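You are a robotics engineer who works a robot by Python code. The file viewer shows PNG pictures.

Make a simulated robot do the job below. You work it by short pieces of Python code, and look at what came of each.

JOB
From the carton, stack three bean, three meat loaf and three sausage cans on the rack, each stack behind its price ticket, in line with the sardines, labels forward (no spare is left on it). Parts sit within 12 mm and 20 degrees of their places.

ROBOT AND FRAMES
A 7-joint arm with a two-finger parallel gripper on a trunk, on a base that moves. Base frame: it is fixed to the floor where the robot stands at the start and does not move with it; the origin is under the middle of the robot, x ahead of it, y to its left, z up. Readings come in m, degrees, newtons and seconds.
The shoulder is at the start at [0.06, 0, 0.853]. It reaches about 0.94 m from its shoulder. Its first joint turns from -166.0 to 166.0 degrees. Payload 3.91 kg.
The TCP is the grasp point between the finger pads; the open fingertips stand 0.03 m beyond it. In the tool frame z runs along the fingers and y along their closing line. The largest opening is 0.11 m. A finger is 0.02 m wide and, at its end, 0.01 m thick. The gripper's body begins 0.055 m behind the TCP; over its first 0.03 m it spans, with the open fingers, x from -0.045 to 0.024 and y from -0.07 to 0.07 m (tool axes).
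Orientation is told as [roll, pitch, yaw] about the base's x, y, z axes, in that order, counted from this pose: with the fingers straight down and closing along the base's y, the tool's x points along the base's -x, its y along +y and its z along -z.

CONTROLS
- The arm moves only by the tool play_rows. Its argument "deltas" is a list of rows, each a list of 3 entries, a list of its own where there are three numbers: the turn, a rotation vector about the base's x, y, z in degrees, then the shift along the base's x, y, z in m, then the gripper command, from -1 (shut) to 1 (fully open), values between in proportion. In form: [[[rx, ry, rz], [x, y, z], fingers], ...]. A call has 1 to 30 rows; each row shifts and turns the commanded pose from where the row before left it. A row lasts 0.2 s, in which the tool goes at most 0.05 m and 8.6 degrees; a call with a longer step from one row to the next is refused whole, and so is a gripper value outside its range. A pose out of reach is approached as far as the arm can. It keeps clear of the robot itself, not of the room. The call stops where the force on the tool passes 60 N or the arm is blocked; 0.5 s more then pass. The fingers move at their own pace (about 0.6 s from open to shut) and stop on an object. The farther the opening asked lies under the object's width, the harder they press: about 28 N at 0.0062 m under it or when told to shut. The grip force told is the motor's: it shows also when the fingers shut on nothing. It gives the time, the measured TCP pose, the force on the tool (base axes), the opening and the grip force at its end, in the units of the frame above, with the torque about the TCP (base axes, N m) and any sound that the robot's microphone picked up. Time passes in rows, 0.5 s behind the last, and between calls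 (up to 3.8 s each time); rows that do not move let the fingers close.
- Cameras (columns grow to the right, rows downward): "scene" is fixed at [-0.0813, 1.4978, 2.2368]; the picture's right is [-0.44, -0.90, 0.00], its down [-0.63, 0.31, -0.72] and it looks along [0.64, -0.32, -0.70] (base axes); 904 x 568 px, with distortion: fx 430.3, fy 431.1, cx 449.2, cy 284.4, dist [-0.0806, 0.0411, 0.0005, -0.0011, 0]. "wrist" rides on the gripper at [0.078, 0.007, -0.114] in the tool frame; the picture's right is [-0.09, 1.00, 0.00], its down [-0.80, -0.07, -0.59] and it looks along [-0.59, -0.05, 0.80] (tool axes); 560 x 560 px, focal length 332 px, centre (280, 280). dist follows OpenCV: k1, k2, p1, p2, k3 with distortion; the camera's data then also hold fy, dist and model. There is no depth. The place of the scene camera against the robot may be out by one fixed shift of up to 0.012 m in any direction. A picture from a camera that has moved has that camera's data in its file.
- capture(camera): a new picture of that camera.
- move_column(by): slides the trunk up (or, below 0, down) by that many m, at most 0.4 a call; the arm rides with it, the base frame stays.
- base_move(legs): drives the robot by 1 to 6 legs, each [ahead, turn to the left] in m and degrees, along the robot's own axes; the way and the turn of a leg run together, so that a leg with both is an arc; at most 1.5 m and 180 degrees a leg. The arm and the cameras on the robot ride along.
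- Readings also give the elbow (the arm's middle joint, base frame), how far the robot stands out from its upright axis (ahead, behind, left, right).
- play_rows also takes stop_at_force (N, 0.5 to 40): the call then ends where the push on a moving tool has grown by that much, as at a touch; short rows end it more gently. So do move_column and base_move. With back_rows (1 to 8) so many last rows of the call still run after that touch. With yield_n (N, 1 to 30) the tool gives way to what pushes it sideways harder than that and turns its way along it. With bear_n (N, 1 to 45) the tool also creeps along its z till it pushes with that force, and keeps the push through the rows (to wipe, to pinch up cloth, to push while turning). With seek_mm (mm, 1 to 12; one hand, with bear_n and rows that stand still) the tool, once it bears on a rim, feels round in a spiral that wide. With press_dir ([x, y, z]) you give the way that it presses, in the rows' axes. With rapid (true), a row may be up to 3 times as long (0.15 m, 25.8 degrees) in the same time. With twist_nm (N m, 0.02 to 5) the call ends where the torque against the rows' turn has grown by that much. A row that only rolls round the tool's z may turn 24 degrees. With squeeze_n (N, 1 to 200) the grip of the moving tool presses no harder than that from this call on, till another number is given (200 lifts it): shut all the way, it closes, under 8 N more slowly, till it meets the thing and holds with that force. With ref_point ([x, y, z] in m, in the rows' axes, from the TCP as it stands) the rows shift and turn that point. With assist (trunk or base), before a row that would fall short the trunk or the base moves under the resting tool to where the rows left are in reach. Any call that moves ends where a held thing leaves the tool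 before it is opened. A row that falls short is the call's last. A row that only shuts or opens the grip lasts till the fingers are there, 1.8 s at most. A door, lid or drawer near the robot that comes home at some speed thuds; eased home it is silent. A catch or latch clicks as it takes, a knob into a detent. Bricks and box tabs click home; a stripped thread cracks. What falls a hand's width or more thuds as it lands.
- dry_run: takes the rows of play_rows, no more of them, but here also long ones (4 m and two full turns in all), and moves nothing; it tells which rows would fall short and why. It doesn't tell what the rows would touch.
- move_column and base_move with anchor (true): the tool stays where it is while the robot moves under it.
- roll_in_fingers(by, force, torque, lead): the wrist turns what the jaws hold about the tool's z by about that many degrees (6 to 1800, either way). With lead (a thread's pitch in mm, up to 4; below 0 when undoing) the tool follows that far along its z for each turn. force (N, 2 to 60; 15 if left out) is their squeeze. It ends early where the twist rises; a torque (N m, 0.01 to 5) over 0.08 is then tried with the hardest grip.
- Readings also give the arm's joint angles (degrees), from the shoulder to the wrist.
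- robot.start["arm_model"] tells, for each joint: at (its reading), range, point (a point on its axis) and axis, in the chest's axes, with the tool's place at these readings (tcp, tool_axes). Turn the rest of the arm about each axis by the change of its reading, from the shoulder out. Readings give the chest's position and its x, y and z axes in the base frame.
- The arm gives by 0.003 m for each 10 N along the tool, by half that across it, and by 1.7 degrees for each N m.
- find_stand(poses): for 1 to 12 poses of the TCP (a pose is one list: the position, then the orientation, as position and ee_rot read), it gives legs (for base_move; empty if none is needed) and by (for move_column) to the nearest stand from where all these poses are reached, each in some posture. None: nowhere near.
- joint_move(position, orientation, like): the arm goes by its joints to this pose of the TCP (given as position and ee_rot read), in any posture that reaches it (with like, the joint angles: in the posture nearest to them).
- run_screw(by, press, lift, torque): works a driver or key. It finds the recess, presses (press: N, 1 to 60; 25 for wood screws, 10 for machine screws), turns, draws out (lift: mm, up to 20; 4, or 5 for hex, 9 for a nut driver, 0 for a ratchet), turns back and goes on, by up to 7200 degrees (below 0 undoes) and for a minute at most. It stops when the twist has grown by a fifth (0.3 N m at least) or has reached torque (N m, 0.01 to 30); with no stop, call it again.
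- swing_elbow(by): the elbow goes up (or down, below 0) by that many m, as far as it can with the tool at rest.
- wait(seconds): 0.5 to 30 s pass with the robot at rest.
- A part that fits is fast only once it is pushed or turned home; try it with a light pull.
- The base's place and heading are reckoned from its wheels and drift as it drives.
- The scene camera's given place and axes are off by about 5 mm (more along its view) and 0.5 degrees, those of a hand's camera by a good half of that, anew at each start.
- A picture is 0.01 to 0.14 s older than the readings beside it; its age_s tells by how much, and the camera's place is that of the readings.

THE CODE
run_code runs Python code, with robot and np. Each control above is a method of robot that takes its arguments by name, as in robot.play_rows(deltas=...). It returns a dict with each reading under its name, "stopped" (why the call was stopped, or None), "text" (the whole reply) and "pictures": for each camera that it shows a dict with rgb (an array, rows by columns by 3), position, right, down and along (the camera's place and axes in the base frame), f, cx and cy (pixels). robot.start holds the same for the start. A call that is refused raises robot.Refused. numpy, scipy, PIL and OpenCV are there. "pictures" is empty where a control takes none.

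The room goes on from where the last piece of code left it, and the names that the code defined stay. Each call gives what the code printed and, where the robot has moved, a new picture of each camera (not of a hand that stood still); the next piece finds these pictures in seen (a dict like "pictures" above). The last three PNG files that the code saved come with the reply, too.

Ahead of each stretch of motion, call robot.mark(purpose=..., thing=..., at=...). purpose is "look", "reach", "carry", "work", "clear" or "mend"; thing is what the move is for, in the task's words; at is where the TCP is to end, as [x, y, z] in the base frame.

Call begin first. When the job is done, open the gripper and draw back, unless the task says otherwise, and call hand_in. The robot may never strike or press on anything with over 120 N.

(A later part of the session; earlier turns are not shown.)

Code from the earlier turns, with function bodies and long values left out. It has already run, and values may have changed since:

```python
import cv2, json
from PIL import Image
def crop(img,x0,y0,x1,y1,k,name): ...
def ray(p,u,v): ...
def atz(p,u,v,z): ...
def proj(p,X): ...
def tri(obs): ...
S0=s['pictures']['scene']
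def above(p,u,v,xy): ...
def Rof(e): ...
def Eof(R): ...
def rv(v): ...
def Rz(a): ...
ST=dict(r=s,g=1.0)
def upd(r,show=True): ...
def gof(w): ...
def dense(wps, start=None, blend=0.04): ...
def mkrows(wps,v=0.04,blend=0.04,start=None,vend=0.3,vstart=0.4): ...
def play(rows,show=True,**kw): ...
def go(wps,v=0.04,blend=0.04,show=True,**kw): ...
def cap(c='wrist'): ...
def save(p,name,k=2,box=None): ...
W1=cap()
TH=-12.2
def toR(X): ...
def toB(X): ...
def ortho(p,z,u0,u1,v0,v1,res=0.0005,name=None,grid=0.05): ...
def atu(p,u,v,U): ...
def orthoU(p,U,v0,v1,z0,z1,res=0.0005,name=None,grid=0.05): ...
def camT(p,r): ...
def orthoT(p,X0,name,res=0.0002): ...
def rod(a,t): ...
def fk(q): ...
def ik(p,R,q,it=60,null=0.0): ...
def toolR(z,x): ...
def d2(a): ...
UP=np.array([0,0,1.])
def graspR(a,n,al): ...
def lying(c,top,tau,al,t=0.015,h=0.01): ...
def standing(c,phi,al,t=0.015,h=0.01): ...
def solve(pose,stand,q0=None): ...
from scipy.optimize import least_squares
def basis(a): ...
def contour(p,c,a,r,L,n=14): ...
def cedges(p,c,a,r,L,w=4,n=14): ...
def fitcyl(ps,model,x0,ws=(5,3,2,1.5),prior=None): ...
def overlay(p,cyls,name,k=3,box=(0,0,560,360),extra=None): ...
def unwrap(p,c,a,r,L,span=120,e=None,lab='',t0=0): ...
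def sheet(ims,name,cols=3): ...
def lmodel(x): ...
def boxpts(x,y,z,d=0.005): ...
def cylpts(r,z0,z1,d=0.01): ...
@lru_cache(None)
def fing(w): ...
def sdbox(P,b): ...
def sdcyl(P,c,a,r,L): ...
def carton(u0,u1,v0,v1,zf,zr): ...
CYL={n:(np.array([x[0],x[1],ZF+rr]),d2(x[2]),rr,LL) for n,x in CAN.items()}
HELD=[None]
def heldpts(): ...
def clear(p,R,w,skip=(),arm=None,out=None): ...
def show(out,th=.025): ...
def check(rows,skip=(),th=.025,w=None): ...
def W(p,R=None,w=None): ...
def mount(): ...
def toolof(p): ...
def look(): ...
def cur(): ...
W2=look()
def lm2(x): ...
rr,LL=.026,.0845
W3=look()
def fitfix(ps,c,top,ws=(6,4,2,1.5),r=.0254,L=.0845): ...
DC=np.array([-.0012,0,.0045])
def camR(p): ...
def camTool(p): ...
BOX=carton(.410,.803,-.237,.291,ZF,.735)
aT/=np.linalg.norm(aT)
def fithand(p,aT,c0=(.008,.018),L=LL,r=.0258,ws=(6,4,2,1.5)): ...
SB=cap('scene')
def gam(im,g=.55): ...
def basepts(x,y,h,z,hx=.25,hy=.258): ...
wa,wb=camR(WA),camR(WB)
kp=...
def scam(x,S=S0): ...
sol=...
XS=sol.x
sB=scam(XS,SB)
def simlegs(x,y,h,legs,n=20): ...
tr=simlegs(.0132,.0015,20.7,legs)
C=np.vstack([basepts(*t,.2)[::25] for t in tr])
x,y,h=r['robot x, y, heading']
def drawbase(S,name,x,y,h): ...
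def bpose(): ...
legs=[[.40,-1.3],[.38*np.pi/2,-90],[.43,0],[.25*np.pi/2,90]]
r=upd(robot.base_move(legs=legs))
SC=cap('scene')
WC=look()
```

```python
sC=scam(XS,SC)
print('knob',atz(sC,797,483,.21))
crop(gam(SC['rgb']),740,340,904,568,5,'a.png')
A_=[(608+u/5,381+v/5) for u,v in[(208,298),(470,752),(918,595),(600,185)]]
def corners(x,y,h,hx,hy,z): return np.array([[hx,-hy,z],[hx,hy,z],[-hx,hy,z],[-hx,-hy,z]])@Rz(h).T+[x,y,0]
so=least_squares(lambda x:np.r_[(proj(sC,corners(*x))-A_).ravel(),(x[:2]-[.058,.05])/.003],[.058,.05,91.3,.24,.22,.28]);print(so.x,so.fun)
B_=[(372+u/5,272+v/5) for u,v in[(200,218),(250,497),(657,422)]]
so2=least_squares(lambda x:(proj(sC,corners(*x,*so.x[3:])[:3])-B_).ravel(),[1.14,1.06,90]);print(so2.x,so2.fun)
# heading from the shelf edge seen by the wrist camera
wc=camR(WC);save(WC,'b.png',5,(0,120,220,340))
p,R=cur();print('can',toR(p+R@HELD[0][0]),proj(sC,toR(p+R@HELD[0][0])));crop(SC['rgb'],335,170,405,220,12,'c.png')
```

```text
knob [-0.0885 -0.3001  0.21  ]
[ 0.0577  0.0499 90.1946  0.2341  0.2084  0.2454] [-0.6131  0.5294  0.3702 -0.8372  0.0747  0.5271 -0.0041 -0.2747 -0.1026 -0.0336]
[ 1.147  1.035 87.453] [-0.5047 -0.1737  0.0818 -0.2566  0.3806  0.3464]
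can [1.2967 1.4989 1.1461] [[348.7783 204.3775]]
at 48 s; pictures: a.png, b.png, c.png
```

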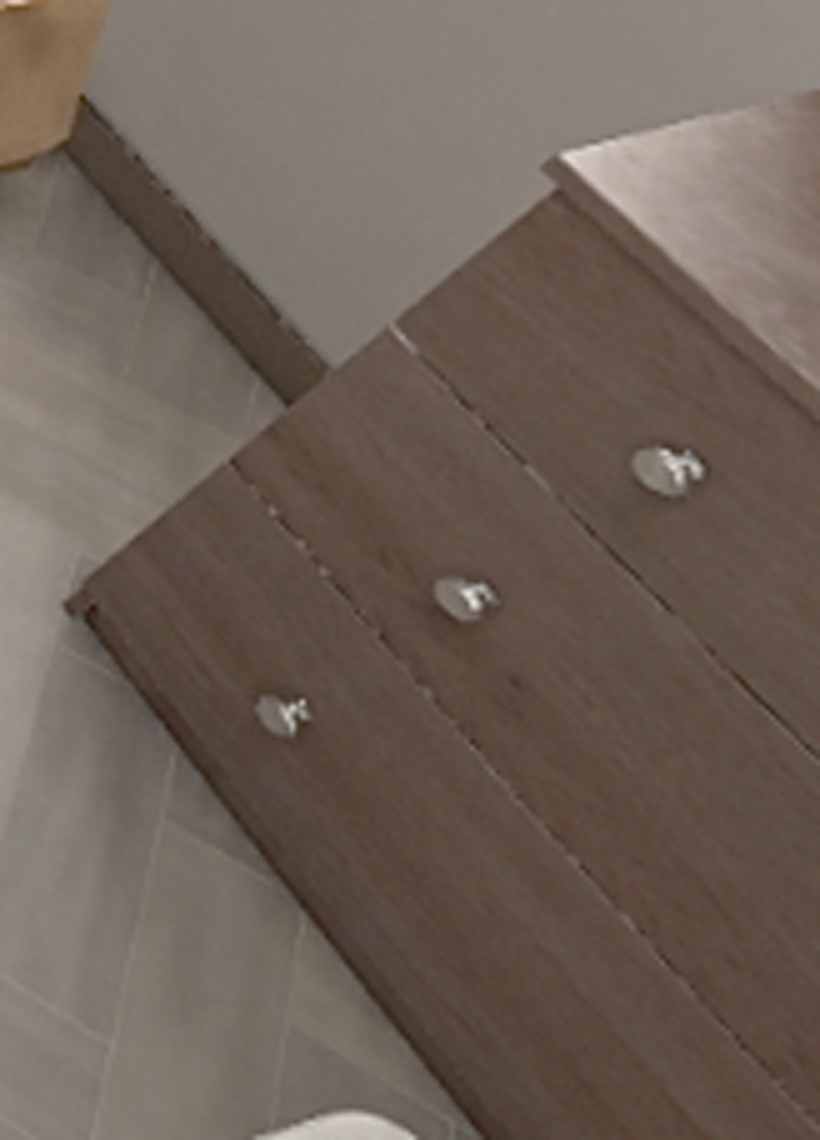

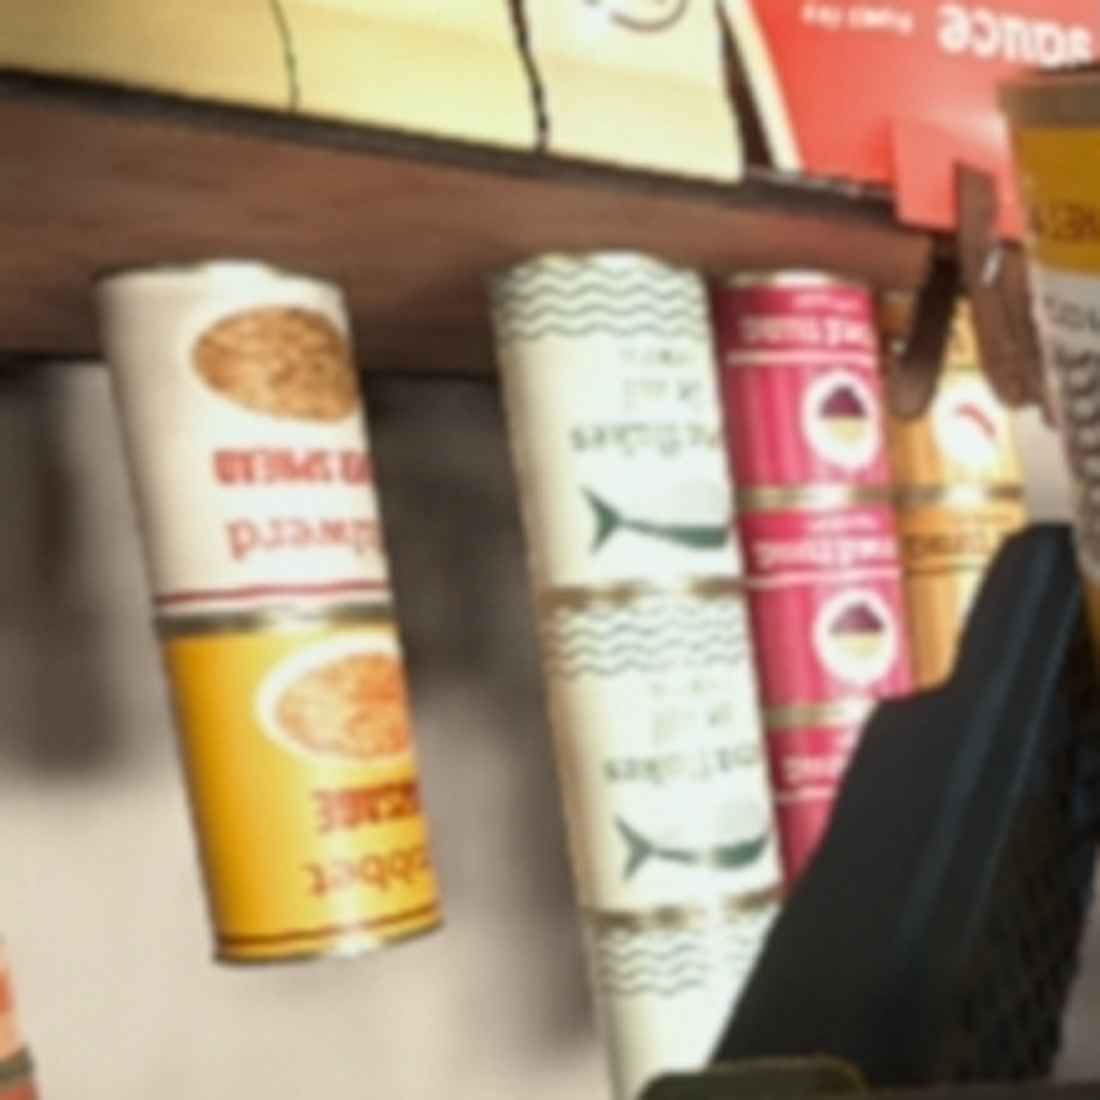

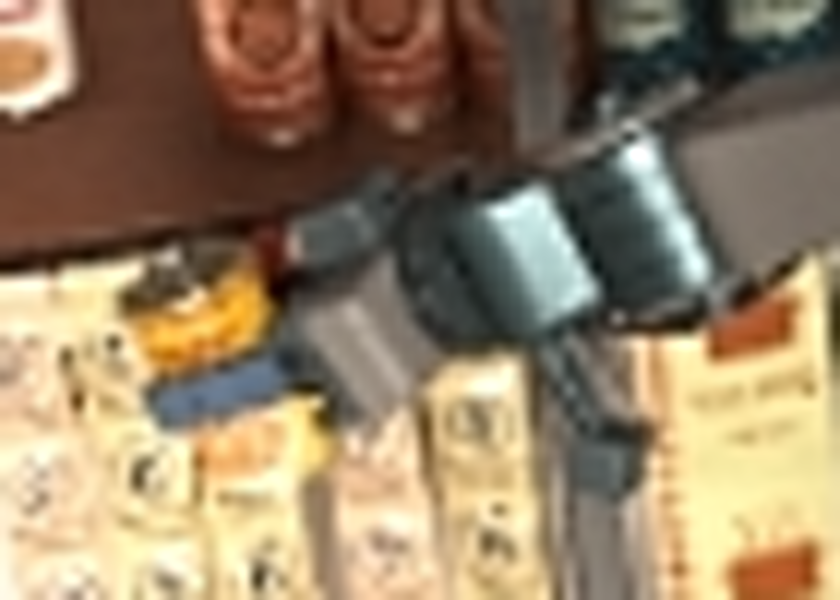

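```python
print('can true',atz(sC,354,200.7,1.146))
for z in(1.04,1.05):
    a=atz(wc,0,120+100/5,z);b=atz(wc,890/5,120+228/5,z);print(a,b,np.degrees(np.arctan2(b[1]-a[1],b[0]-a[0])))
print('rack dir',np.degrees(np.arctan2(1.3312-.3779,1.5822-1.5735)))
# vanishing direction: shelf edge plane normal
o,d1=ray(wc,0,140);_,d2_=ray(wc,178,165.6);n=np.cross(d1,d2_);print(np.degrees(np.arctan2(n[0],-n[1])))
print(toR(WC['position']))
```

```text
can true [1.3205 1.4732 1.146 ]
[1.6066 1.5146 1.04  ] [1.5989 1.7172 1.04  ] 92.17531311497635
[1.5695 1.5015 1.05  ] [1.5626 1.6848 1.05  ] 92.17531311497633
rack dir 89.47712216132696
92.17531311497635
[1.2158 1.3741 1.1459]
at 48 s; pictures: none, as the robot has not moved
```

```python
r=upd(robot.base_move(legs=[[-.985,1.5]]));print(bpose(),r['stands out'],r['chest position'],r['chest axes'])
SD=cap('scene');WD=look();print(drawbase(SD,'a.png',*bpose()));save(WD,'b.png',3,(0,0,560,360))
```

```text
{'stopped': None, 'time': 53.2, 'position': [1.3576, 0.2212, 1.1602], 'ee_rot': [0.0, -61.8, 49.4], 'ft_force': [0.2, -0.6, -1.9], 'moment': [0.02, 0.0, 0.02], 'opening': 0.052, 'gripper_force': 27.7, 'joint angles': [73.0, -29.3, 42.2, 143.7, 112.0, 14.0, -97.6], 'elbow': [0.9784, -0.1054, 1.3959]}
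(np.float64(1.1401753486113553), np.float64(0.07227969575873035), 91.3) [0.473, 0.257, 0.258, 0.258] [1.132, -0.1724, 1.0521] [[0.1858, 0.9826, 0.0001], [-0.9826, 0.1858, -0.0001], [-0.0001, -0.0001, 1.0]]
(np.int64(518), np.int64(245))
at 53 s; pictures: scene, wrist, a.png, b.png
```

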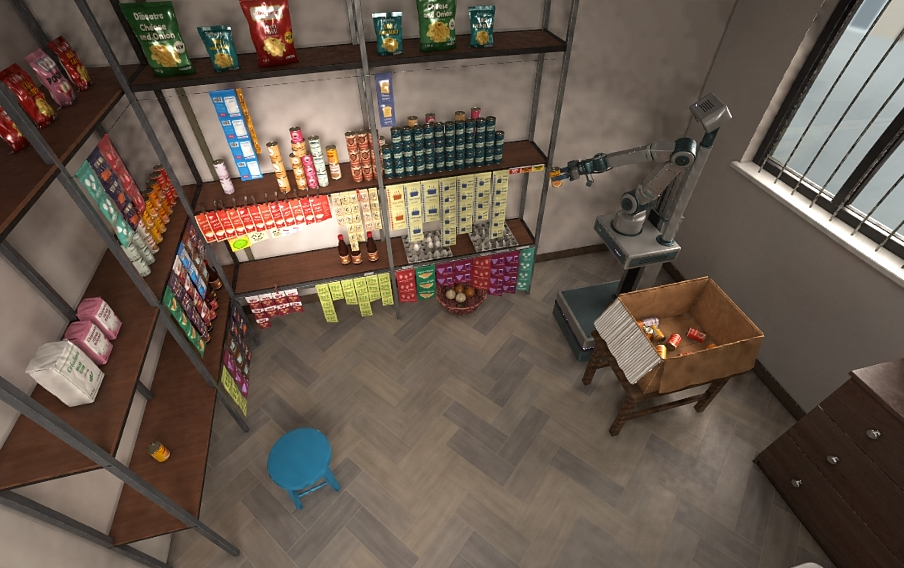

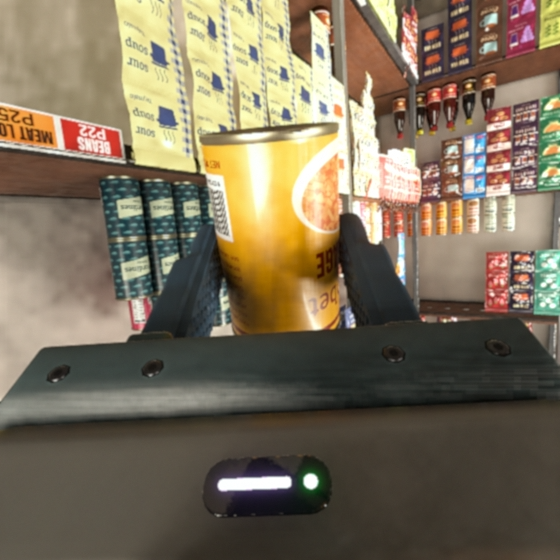

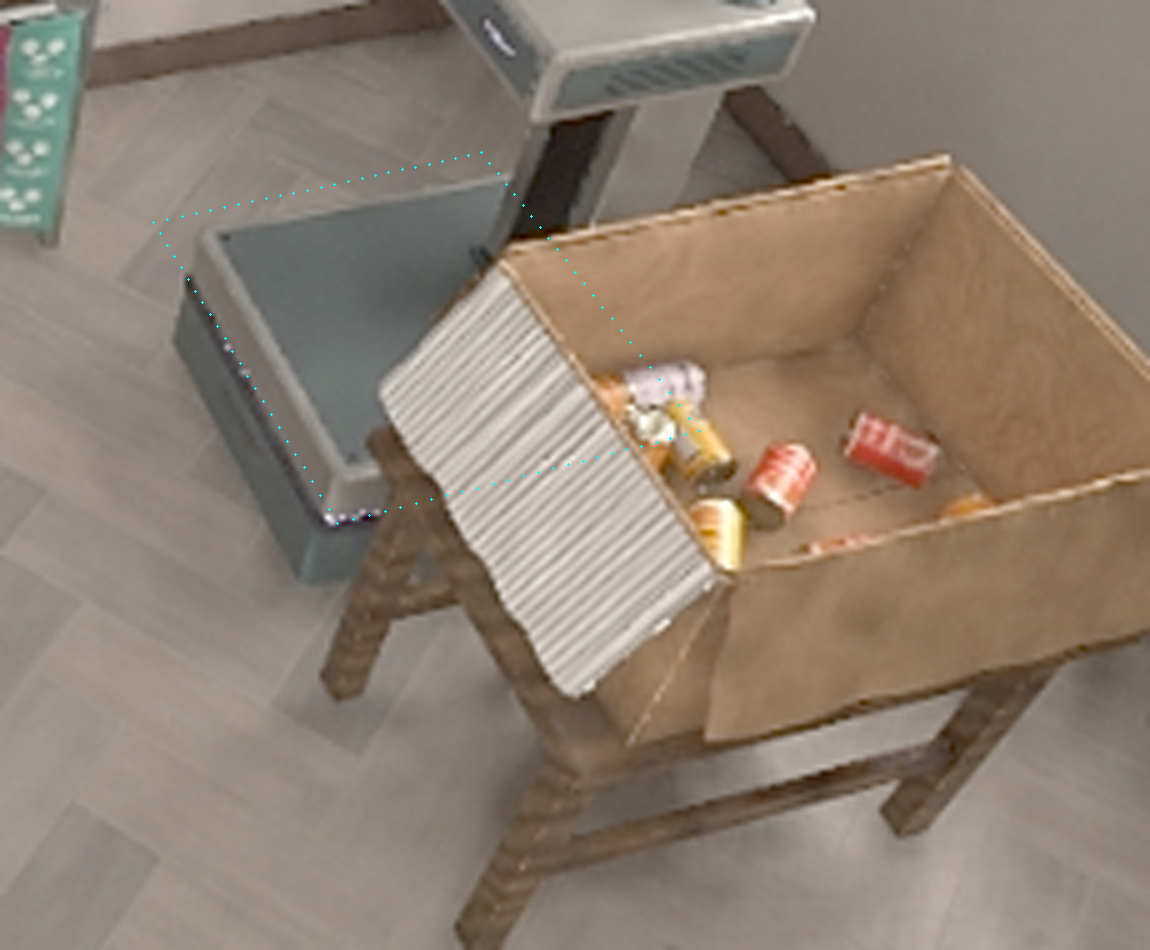

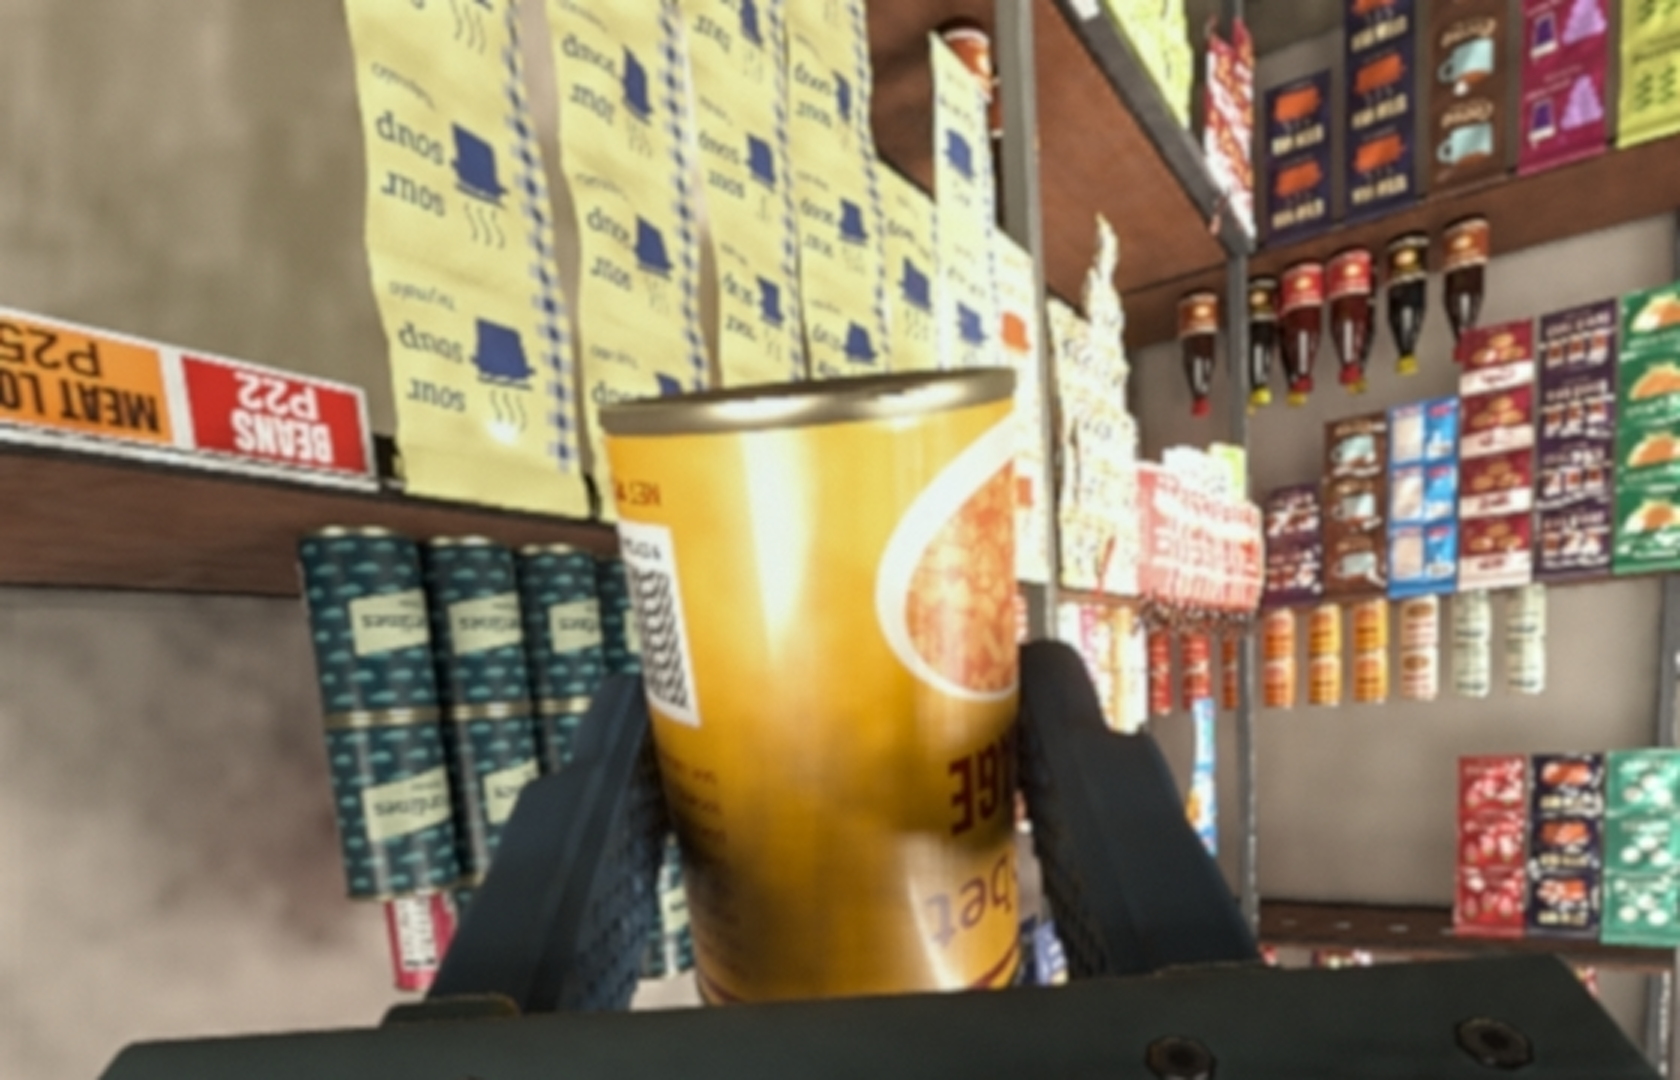

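```python
sD=scam(XS,SD);wd=camR(WD)
o,d1=ray(wd,0,440/3);_,d2_=ray(wd,585/3,517/3);n=np.cross(d1,d2_);ang=np.degrees(np.arctan2(n[0],-n[1]));print('edge dir',ang)
o,d1=ray(wd,0,305/3);_,d2_=ray(wd,365/3,385/3);n=np.cross(d1,d2_);print('ticket dir',np.degrees(np.arctan2(n[0],-n[1])))
D_=[(518+u/5,245+v/5) for u,v in[(205,230),(342,478)]]
so3=least_squares(lambda x:(proj(sD,corners(*x,*so.x[3:])[:2])-D_).ravel(),[1.12,.05,90]);print(so3.x,so3.fun)
print('red ticket',tri([(wd,275/3,415/3),(sC,514.8,171.2)]), atz(wd,275/3,415/3,1.028))
print('can',proj(sD,toR(cur()[0]+cur()[1]@HELD[0][0])),atz(sD,556,177,1.146),toR(cur()[0]+cur()[1]@HELD[0][0]));crop(SD['rgb'],535,150,605,200,12,'c.png')
```

```text
edge dir 94.15544056071418
ticket dir 94.13230911607451
[ 1.1153  0.0604 88.2245] [ 0.024   0.141  -0.0222 -0.1129]
red ticket (array([1.5469, 0.5983, 1.0397]), [array([-1.3,  3.6]), array([-0.1,  0.7])]) [1.5711 0.6153 1.028 ]
can [[551.4376 177.0087]] [1.2795 0.4924 1.146 ] [1.2856 0.5141 1.1456]
at 53 s; pictures: c.png
```

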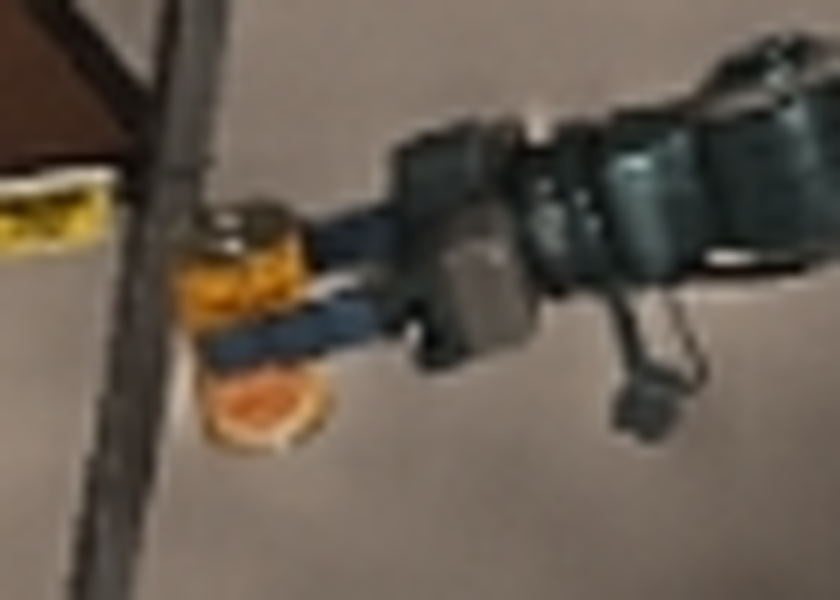

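```python
OLD=dict(w1=camR(W1),w2=camR(W2),w3=camR(W3))
sC_old=sC
TH=-8.9;RM=Rz(TH)
canB=cur()[0]+cur()[1]@HELD[0][0]
OFF=np.array([1.281,.491,0])-toR(canB)*[1,1,0]
def ptR(X): return np.array(X)@RM+OFF
def ptB(X): return RM@(np.array(X,float)-OFF)
def W(p,R=None,w=None): return (ptB(p),None if R is None else RM@R,None if w is None else gof(w))
def curR():
    p,R=cur();return ptR(p),RM.T@R
DR=np.zeros(3)
def camR(p):
    q={k:v for k,v in p.items()};P,R=toolof(p);Rr=R@rv(DR)@R.T
    q['position']=ptR(p['position']+R@DC)
    for k in('right','down','along'):q[k]=toR(Rr@p[k])
    return q
def camTool(p):
    t,M=mount();M=rv(DR)@M;q=dict(p);q.update(position=t+DC,right=M[:,0],down=M[:,1],along=M[:,2]);return q
def check(rows,skip=(),th=.025,w=None):
    p,R=cur();r=ST['r'];q=np.array(r['joint angles']);C=np.array(r['chest position']);A=np.array(r['chest axes']).T;out={};qs=[];em=0
    for rot,d,g in rows:
        for i in range(2):
            p=p+np.array(d)/2;R=rv(np.array(rot)/2)@R
            q,e=ik(A.T@(p-C),A.T@R,q,it=14,null=0.02);em=max(em,e);qs.append(q)
            clear(ptR(p),RM.T@R,((g+1)*.055 if HELD[0] is None else .052) if w is None else w,skip,ptR(fk(q)[2]@A.T+C),out)
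    show(out,th);qs=np.array(qs);print('  rows',len(rows),'q end',qs[-1].round(0),'min',qs.min(0).round(0),'max',qs.max(0).round(0),'err',round(em,4));return out
def show(out,th=.025): print('  clear mm:',', '.join('%s-%s %.1f'%(k[0],k[1],v*1000) for k,v in sorted(out.items(),key=lambda kv:kv[1]) if v<th))
def remap(p,X,shape):
    uv=(proj(p,X.reshape(-1,3))-.5).reshape(*shape,2).astype(np.float32);return cv2.remap(p['rgb'],uv[...,0],uv[...,1],cv2.INTER_CUBIC)
def gridlines(im,xs,ys,grid):
    for vals,ax in((xs,0),(ys,1)):
        for g in np.arange(np.ceil(vals.min()/grid)*grid,vals.max(),grid):
            i=int(np.abs(vals-g).argmin())
            if ax==0:cv2.line(im,(i,0),(i,im.shape[0]),(0,255,255),1);cv2.putText(im,'%.2f'%g,(i+2,14),0,0.45,(255,255,255),1)
            else:cv2.line(im,(0,i),(im.shape[1],i),(0,255,255),1);cv2.putText(im,'%.2f'%g,(2,i-2),0,0.45,(255,255,255),1)
    return im
def ortho(p,z,u0,u1,v0,v1,res=0.0005,name=None,grid=0.05):
    us=np.arange(u0,u1,res);vs=np.arange(v0,v1,res);V,U=np.meshgrid(vs,us);im=remap(p,np.stack([U,V,np.full_like(U,z)],-1),U.shape)
    if grid:gridlines(im,vs,us,grid)
    if name:Image.fromarray(im).save(name)
    return im
def orthoU(p,U,v0,v1,z0,z1,res=0.0005,name=None,grid=0.05):
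    vs=np.arange(v1,v0,-res);zs=np.arange(z1,z0,-res);V,Z=np.meshgrid(vs,zs);im=remap(p,np.stack([np.full_like(V,U),V,Z],-1),V.shape)
    if grid:gridlines(im,vs,zs,grid)
    if name:Image.fromarray(im).save(name)
    return im
def atu(p,u,v,U):
    o,d=ray(p,u,v);return o+d*(U-o[0])/d[0]
print(ptR(ST['r']['chest position']),curR()[0])
ZS=1.047
def rack(uf,vp,zs):
    return dict(shelf=[(uf,1.9),(vp-.025,1.3),(zs-.04,zs)],post=[(uf,uf+.028),(vp-.028,vp),(0,2)],post2=[(uf+.29,uf+.32),(vp-.028,vp),(0,2)],wall=[(uf+.325,2.2),(-1,2),(0,2)],strips=[(uf-.012,uf+.005),(.62,1.3),(.5,zs)],upper=[(uf,1.9),(vp-.025,1.3),(1.58,1.7)])
BOX.update(rack(1.575,.392,ZS))
for i,n in enumerate((2,3,3)):CYL['sard%d'%i]=(np.array([1.665,.66+.057*i,ZS+n*.044]),UP,.027,n*.088)
Rl=graspR(UP,-d2(25),28)
rows=mkrows([W([1.465,.42,1.175],Rl)]);check(rows,th=.06)
play(rows);WE=look();save(WE,'a.png',3,(0,0,560,360))
```

```text
[1.113  0.0565 1.0521] [1.2753 0.4818 1.1598]
  clear mm: 
  rows 7 q end [115. -24.  63. 132. 115.   3. -92.] min [ 75. -29.  43. 132. 112.   3. -97.] max [115. -24.  63. 143. 116.  13. -92.] err 0.0
{'stopped': None, 'time': 55.0, 'position': [1.536, 0.1305, 1.1749], 'ee_rot': [0.0, -61.8, 16.1], 'ft_force': [0.4, -1.1, -2.3], 'moment': [0.03, 0.01, 0.01], 'opening': 0.052, 'gripper_force': 28.4, 'joint angles': [113.7, -23.6, 61.5, 132.3, 120.2, 2.6, -98.0], 'elbow': [1.0511, -0.0106, 1.4089]}
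at 55 s; pictures: scene, wrist, a.png
```

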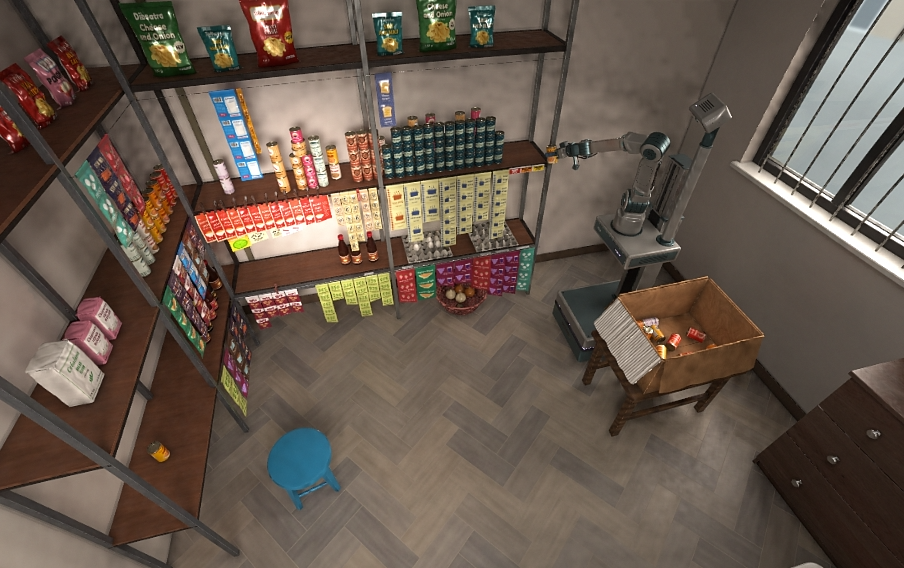

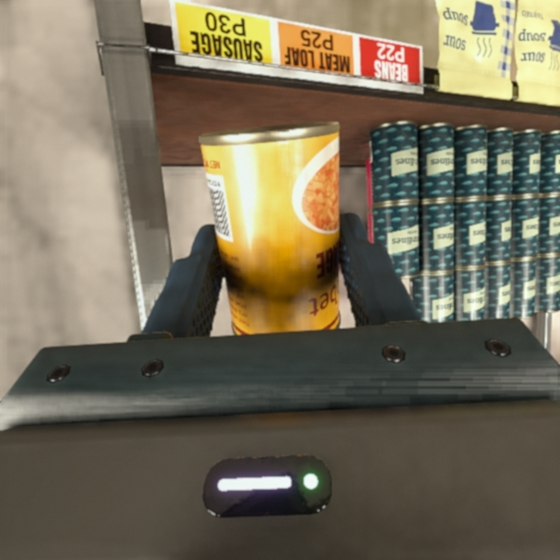

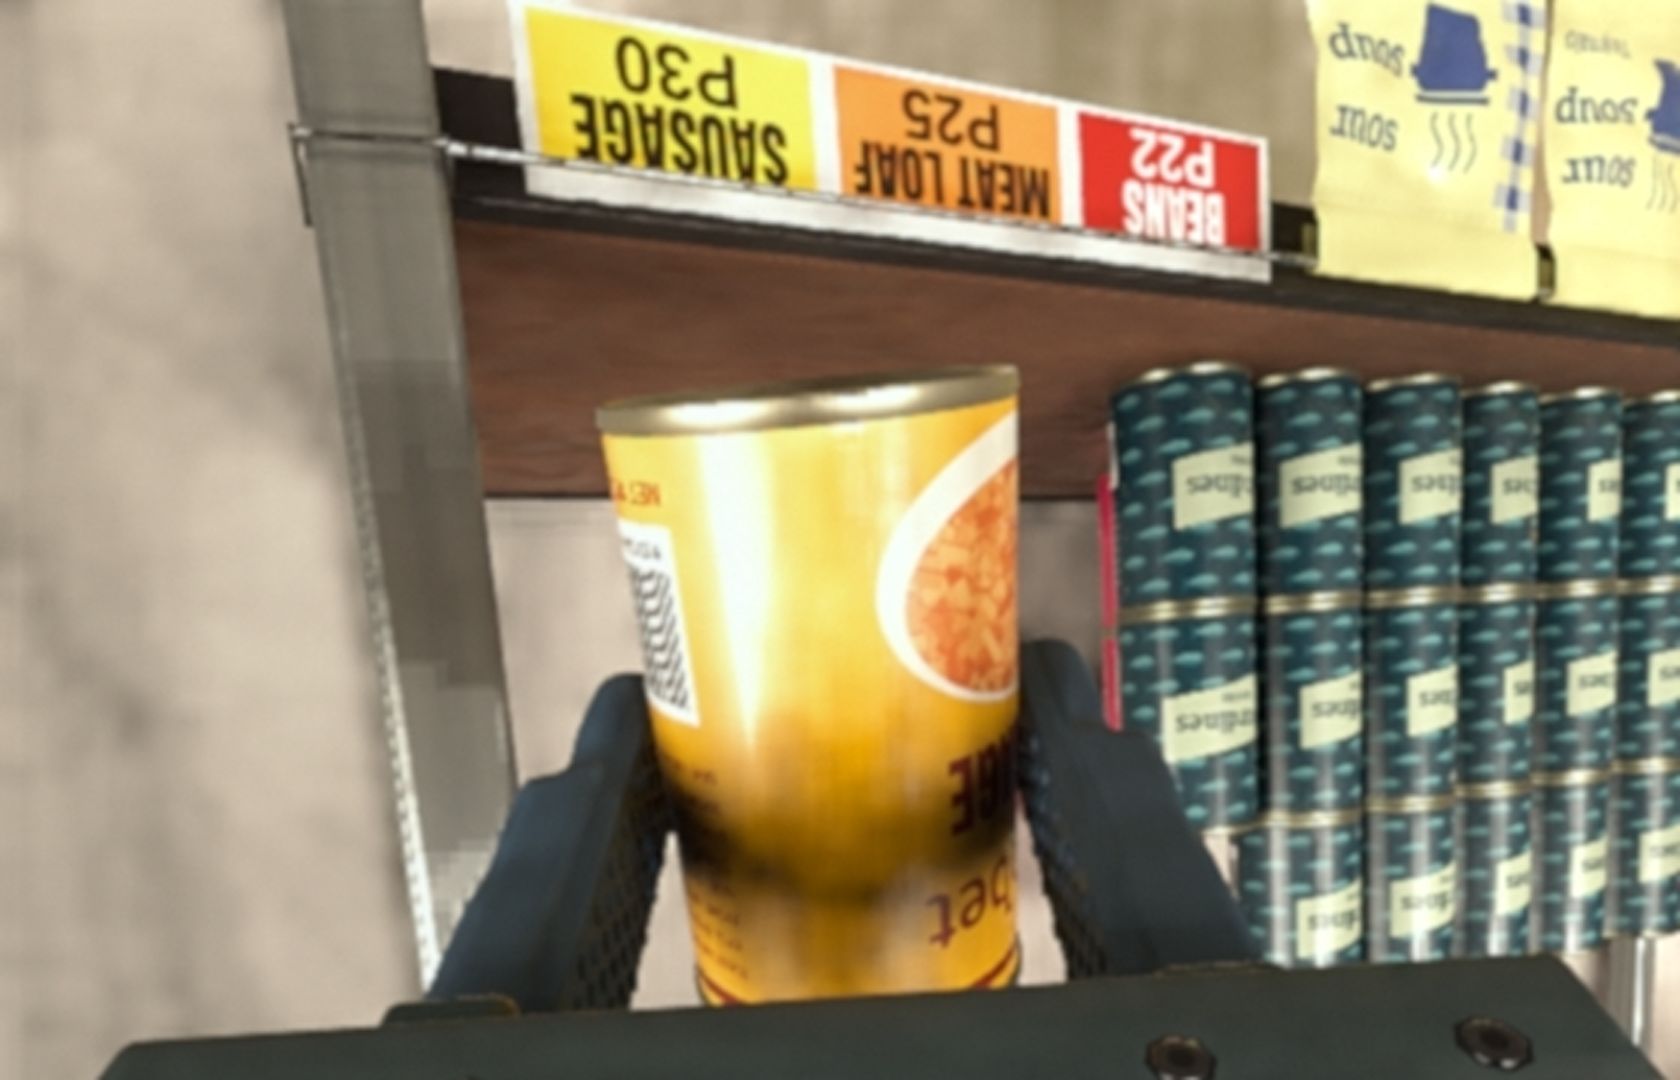

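```python
wd,we=camR(WD),camR(WE)
pairs=dict(r1=((181,355),(1077,110)),r2=((357,395),(1260,143)),r3=((364,473),(1260,250)),o2=((160,349),(1058,108)),lab1=((349,598),(1172,460)),lab2=((355,657),(1176,530)),lab3=((362,786),(1162,697)),soup=((406,493),(1319,283)))
for n,(a,b) in pairs.items():print(n,*tri([(wd,a[0]/3,a[1]/3),(we,b[0]/3,b[1]/3)]))
def smodel(x): return np.array([x[0],x[1],x[2]]),UP,x[3],x[4]
a=orthoU(wd,1.575,.35,.75,1.0,1.08,res=.0003,grid=.02);b=orthoU(we,1.575,.35,.75,1.0,1.08,res=.0003,grid=.02)
Image.fromarray(np.vstack([a,b])).save('a.png')
save(WD,'b.png',10,(85,160,205,310));save(WE,'c.png',9,(355,110,485,290))
```

```text
r1 [1.5858 0.5536 1.0092] [array([0.1, 0.1]), array([-0.1, -0.2])]
r2 [1.5837 0.6163 1.0108] [array([0.1, 0.2]), array([-0.1, -0.3])]
r3 [1.5809 0.6128 1.0415] [array([0.1, 0.1]), array([-0. , -0.2])]
o2 [1.5868 0.5478 1.0087] [array([0.5, 0.5]), array([-0.4, -0.6])]
lab1 [1.6588 0.6459 1.0807] [array([0.5, 0.8]), array([-0.4, -1.1])]
lab2 [1.6496 0.639  1.1086] [array([0.3, 0.6]), array([-0.2, -0.7])]
lab3 [1.6614 0.6401 1.1699] [array([0.3, 1.1]), array([-0.1, -1.4])]
soup [1.5722 0.6253 1.0511] [array([1. , 1.7]), array([-0.9, -2.4])]
at 55 s; pictures: a.png, b.png, c.png
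```

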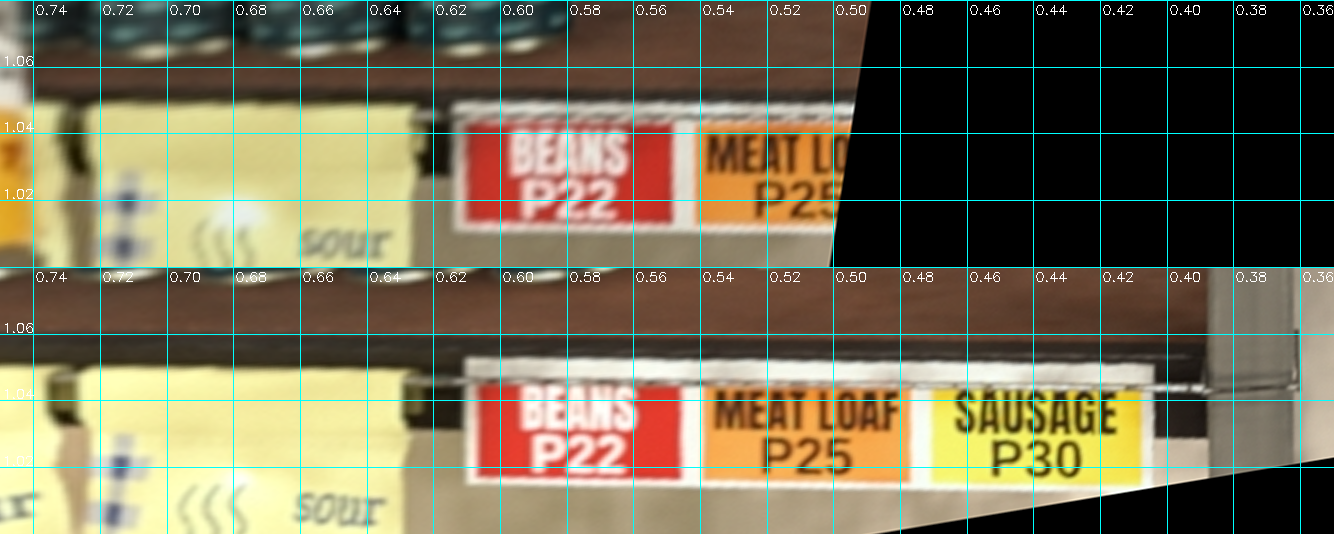

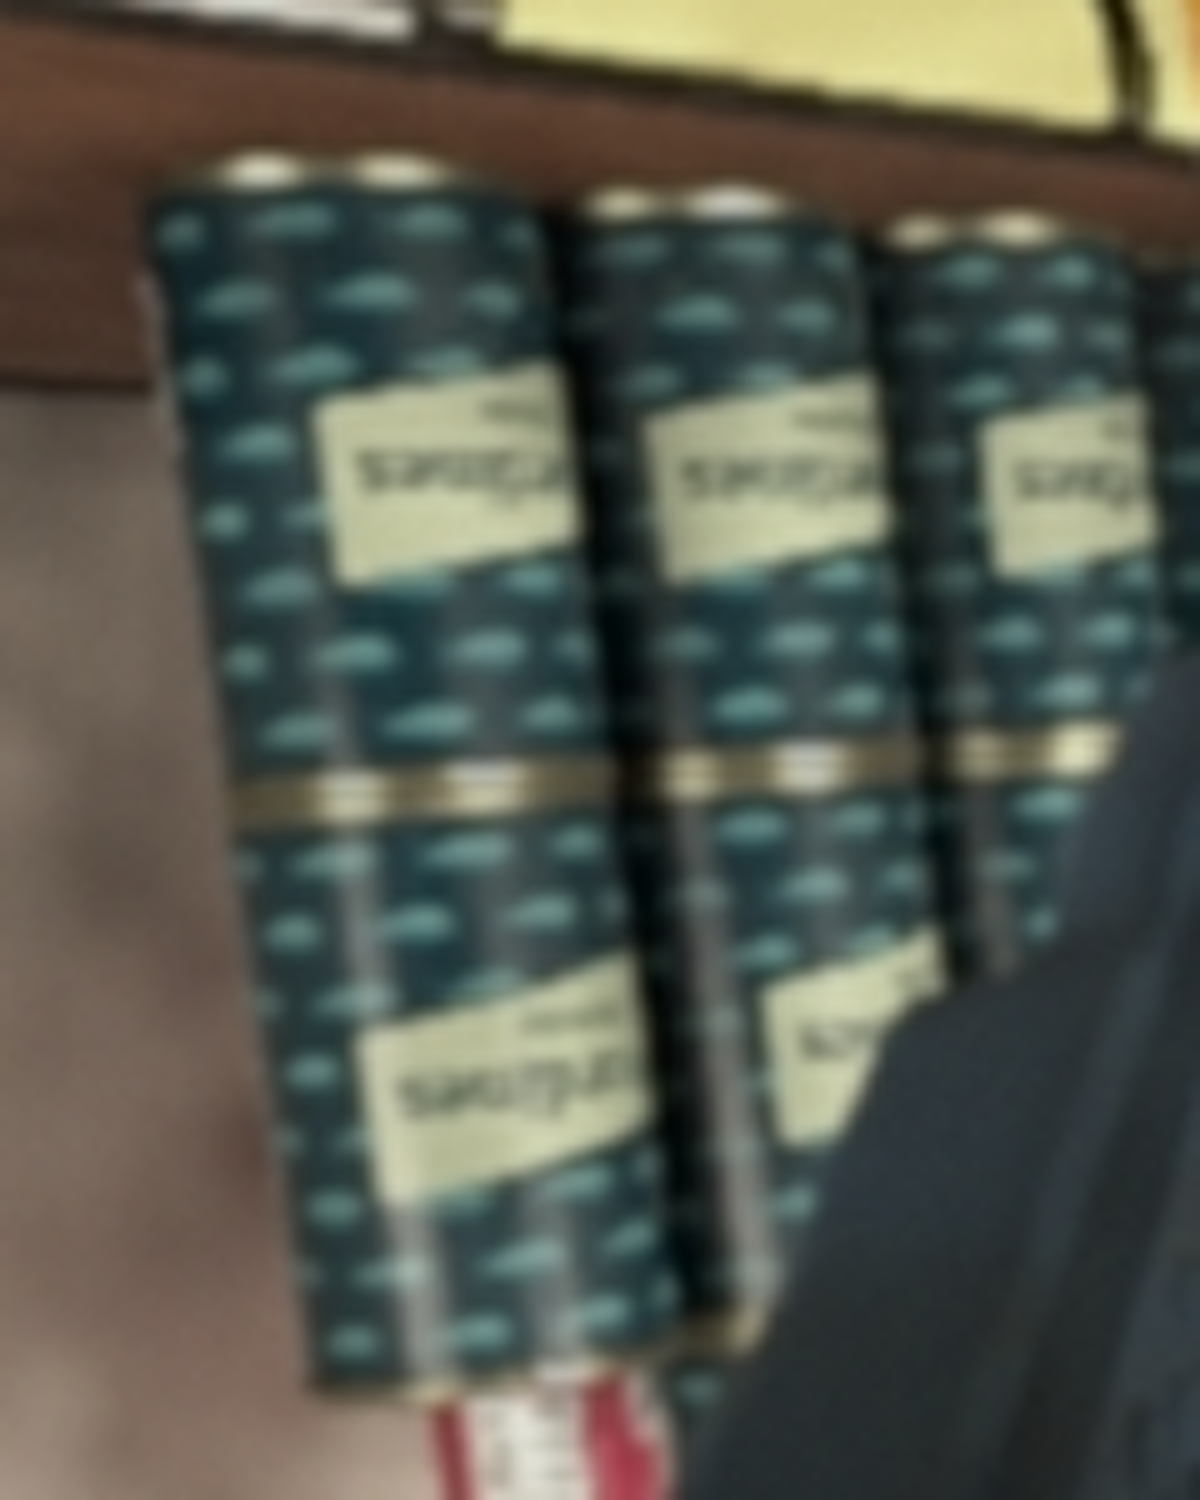

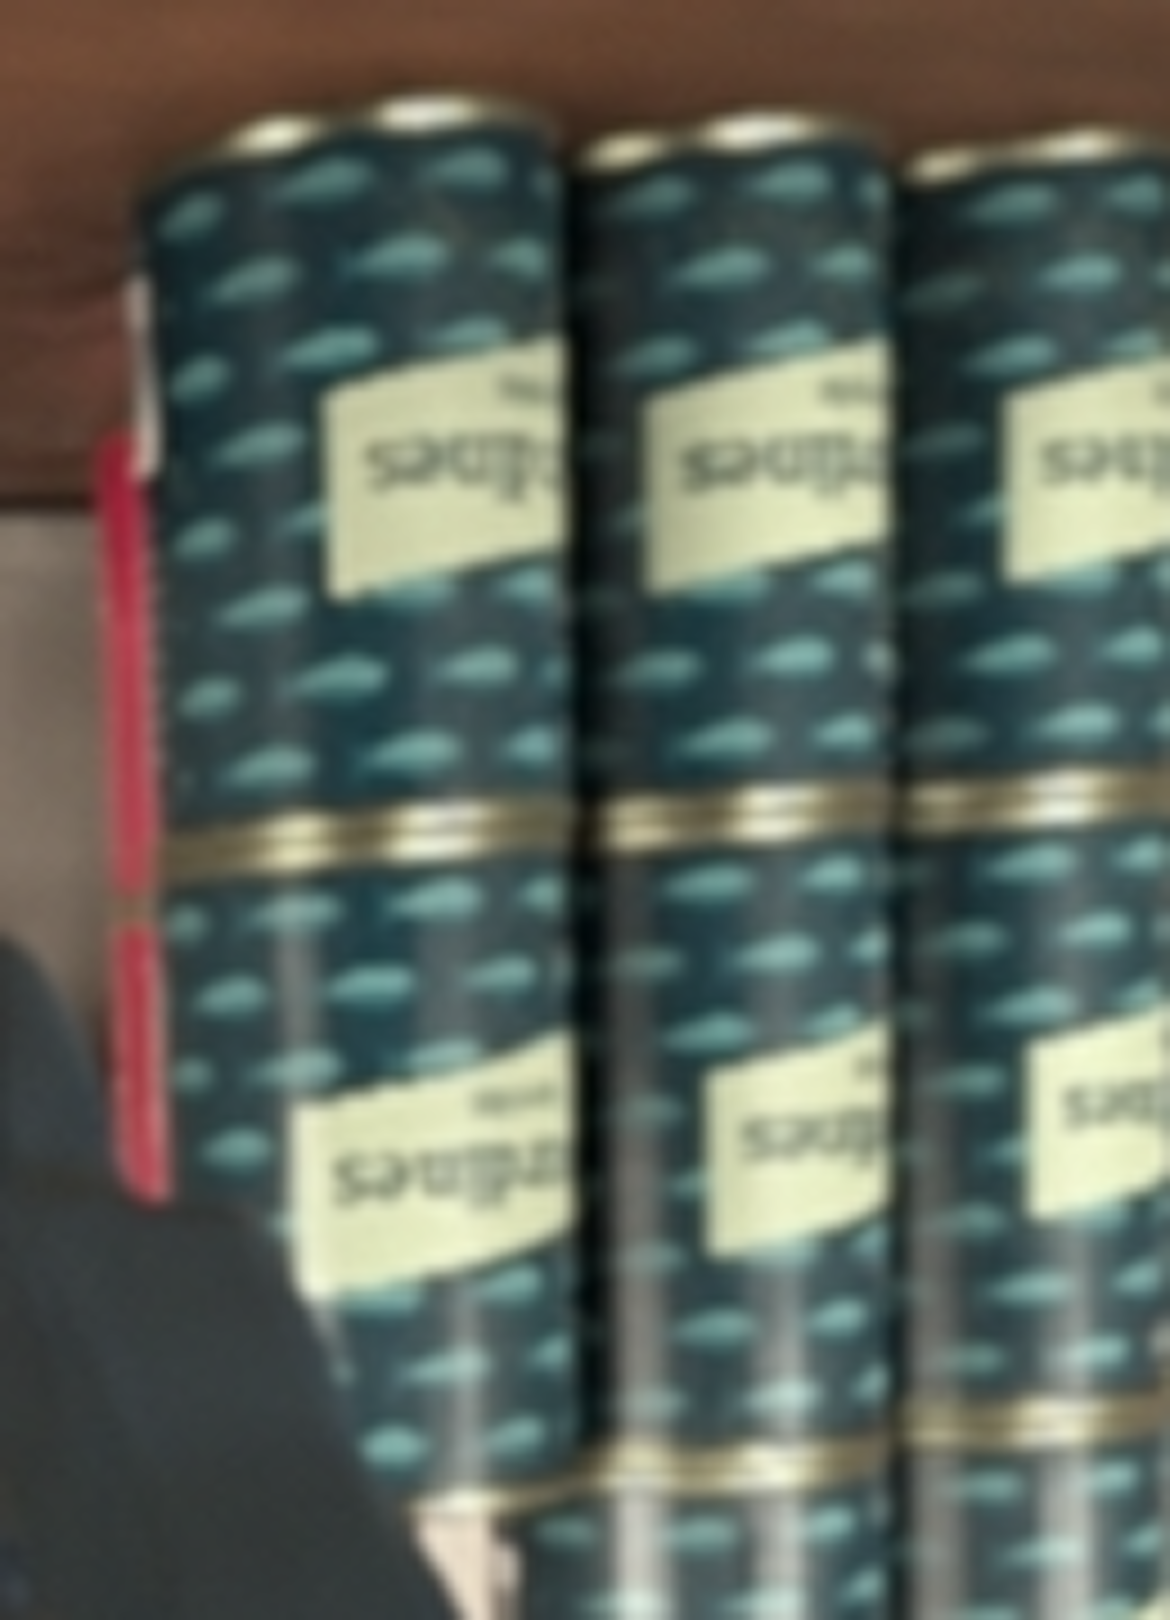

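```python
print('post wire',atu(we,295/3,130/3,1.579),atu(we,440/3,143/3,1.579))
o,d=ray(we,308/3,222/3);zw=atu(we,295/3,130/3,1.579)[2];print('post back',o+d*(zw-o[2])/d[2])
ZS=1.043;BOX.update(rack(1.579,.390,ZS))
for i,n in enumerate((2,3,3)):CYL['sard%d'%i]=(np.array([1.668,.657+.057*i,ZS+n*.044]),UP,.027,n*.088)
def handbasis(aT):
    e1=np.array([0,0,-1.])+aT*aT[2];e1/=np.linalg.norm(e1);return e1,np.cross(aT,e1)
cy,e,q=fithand(WE,aT);print(cy,e)
sheet([unwrap(q,cy[0],aT,.0255,LL,e=handbasis(aT),lab='held')],'a.png',1)
def holdpose(cb,phi,held=None):
    # tool pose that stands the held can upright with its base centre at cb, hand heading phi
    c,a,r,L=HELD[0] if held is None else held
    R=graspR(UP,-d2(phi),np.degrees(np.arcsin(-a[2])));return np.array(cb)+UP*L/2-R@c,R
stage=np.array([1.635,.548,ZS])
ps,Rs=holdpose(stage,42)
rows1=mkrows([W(ps+[-.035,-.025,.035],Rs),W(ps+[0,0,.015],Rs)],blend=.03,v=.035);check(rows1)
def orbit(c,a0,a1,al,w,t=.014,h=.008,n=8): return [W(*standing(c,a,al,t,h),w) for a in np.linspace(a0,a1,n+1)[1:]]
st=W(ps+[0,0,.015],Rs)[:2]
rows2=mkrows([W(ps,Rs)]+orbit(stage+UP*LL/2,42,-46,10,.074),start=st,blend=.01)
py,Ry=holdpose([1.668,.443,ZS],-14)
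st=W(*standing(stage+UP*LL/2,-46,10,.014,.008))[:2]
rows3=mkrows([W(ptR(st[0])+[0,0,.015]),W(py+[-.02,.02,.015],Ry),W(py,Ry)],start=st,blend=.02)
check(rows1+rows2);check(rows1+rows2+rows3)
al_=rows1+rows2+rows3
print(len(rows1),len(rows2),len(rows3),robot.dry_run(deltas=al_[:30])['text'])
```

```text
post wire [1.579  0.361  1.0419] [1.579 0.388 1.041]
post back [1.6184 0.3596 1.0419]
(array([0.0053, 0.0002, 0.0169]), array([-0.9853,  0.    , -0.1709]), 0.0258, 0.0845) 0.276693216543041
  clear mm: can-shelf 15.0, body-post 17.9
  rows 8 q end [164. -68.  91. 115. 155.  59. -96.] min [ 121.  -68.   66.  115.  120.    7. -107.] max [164. -26.  93. 132. 155.  59. -96.] err 0.1249
  clear mm: cam-strips -1.5, can-shelf 0.1, cam-shelf 10.2, body-sard0 15.0, body-post 17.9
  rows 23 q end [164. -73. 106.  61. 164. -74. -87.] min [ 121.  -74.   66.   61.  120.  -74. -107.] max [164. -26. 106. 132. 164.  59. -71.] err 0.2223
  clear mm: cam-strips -1.5, can-shelf 0.0, cam-shelf 10.2, body-post 10.9, body-sard0 15.0
  rows 31 q end [164. -69.  97. 103. 154. -11. -81.] min [ 121.  -74.   66.   61.  120.  -74. -107.] max [164. -26. 106. 132. 164.  59. -71.] err 0.2223
8 15 8 would fall short: row 5, 6, 7, 8, 19, 20, 21, 22 (row 5: joint 1 at its end (1 is at the shoulder); short by 0.014 m and 2.0 degrees; another posture of the arm reaches the last pose; with assist the robot looks for a place from which the rows are in reach)
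at 55 s; pictures: scene, wrist, a.png
```

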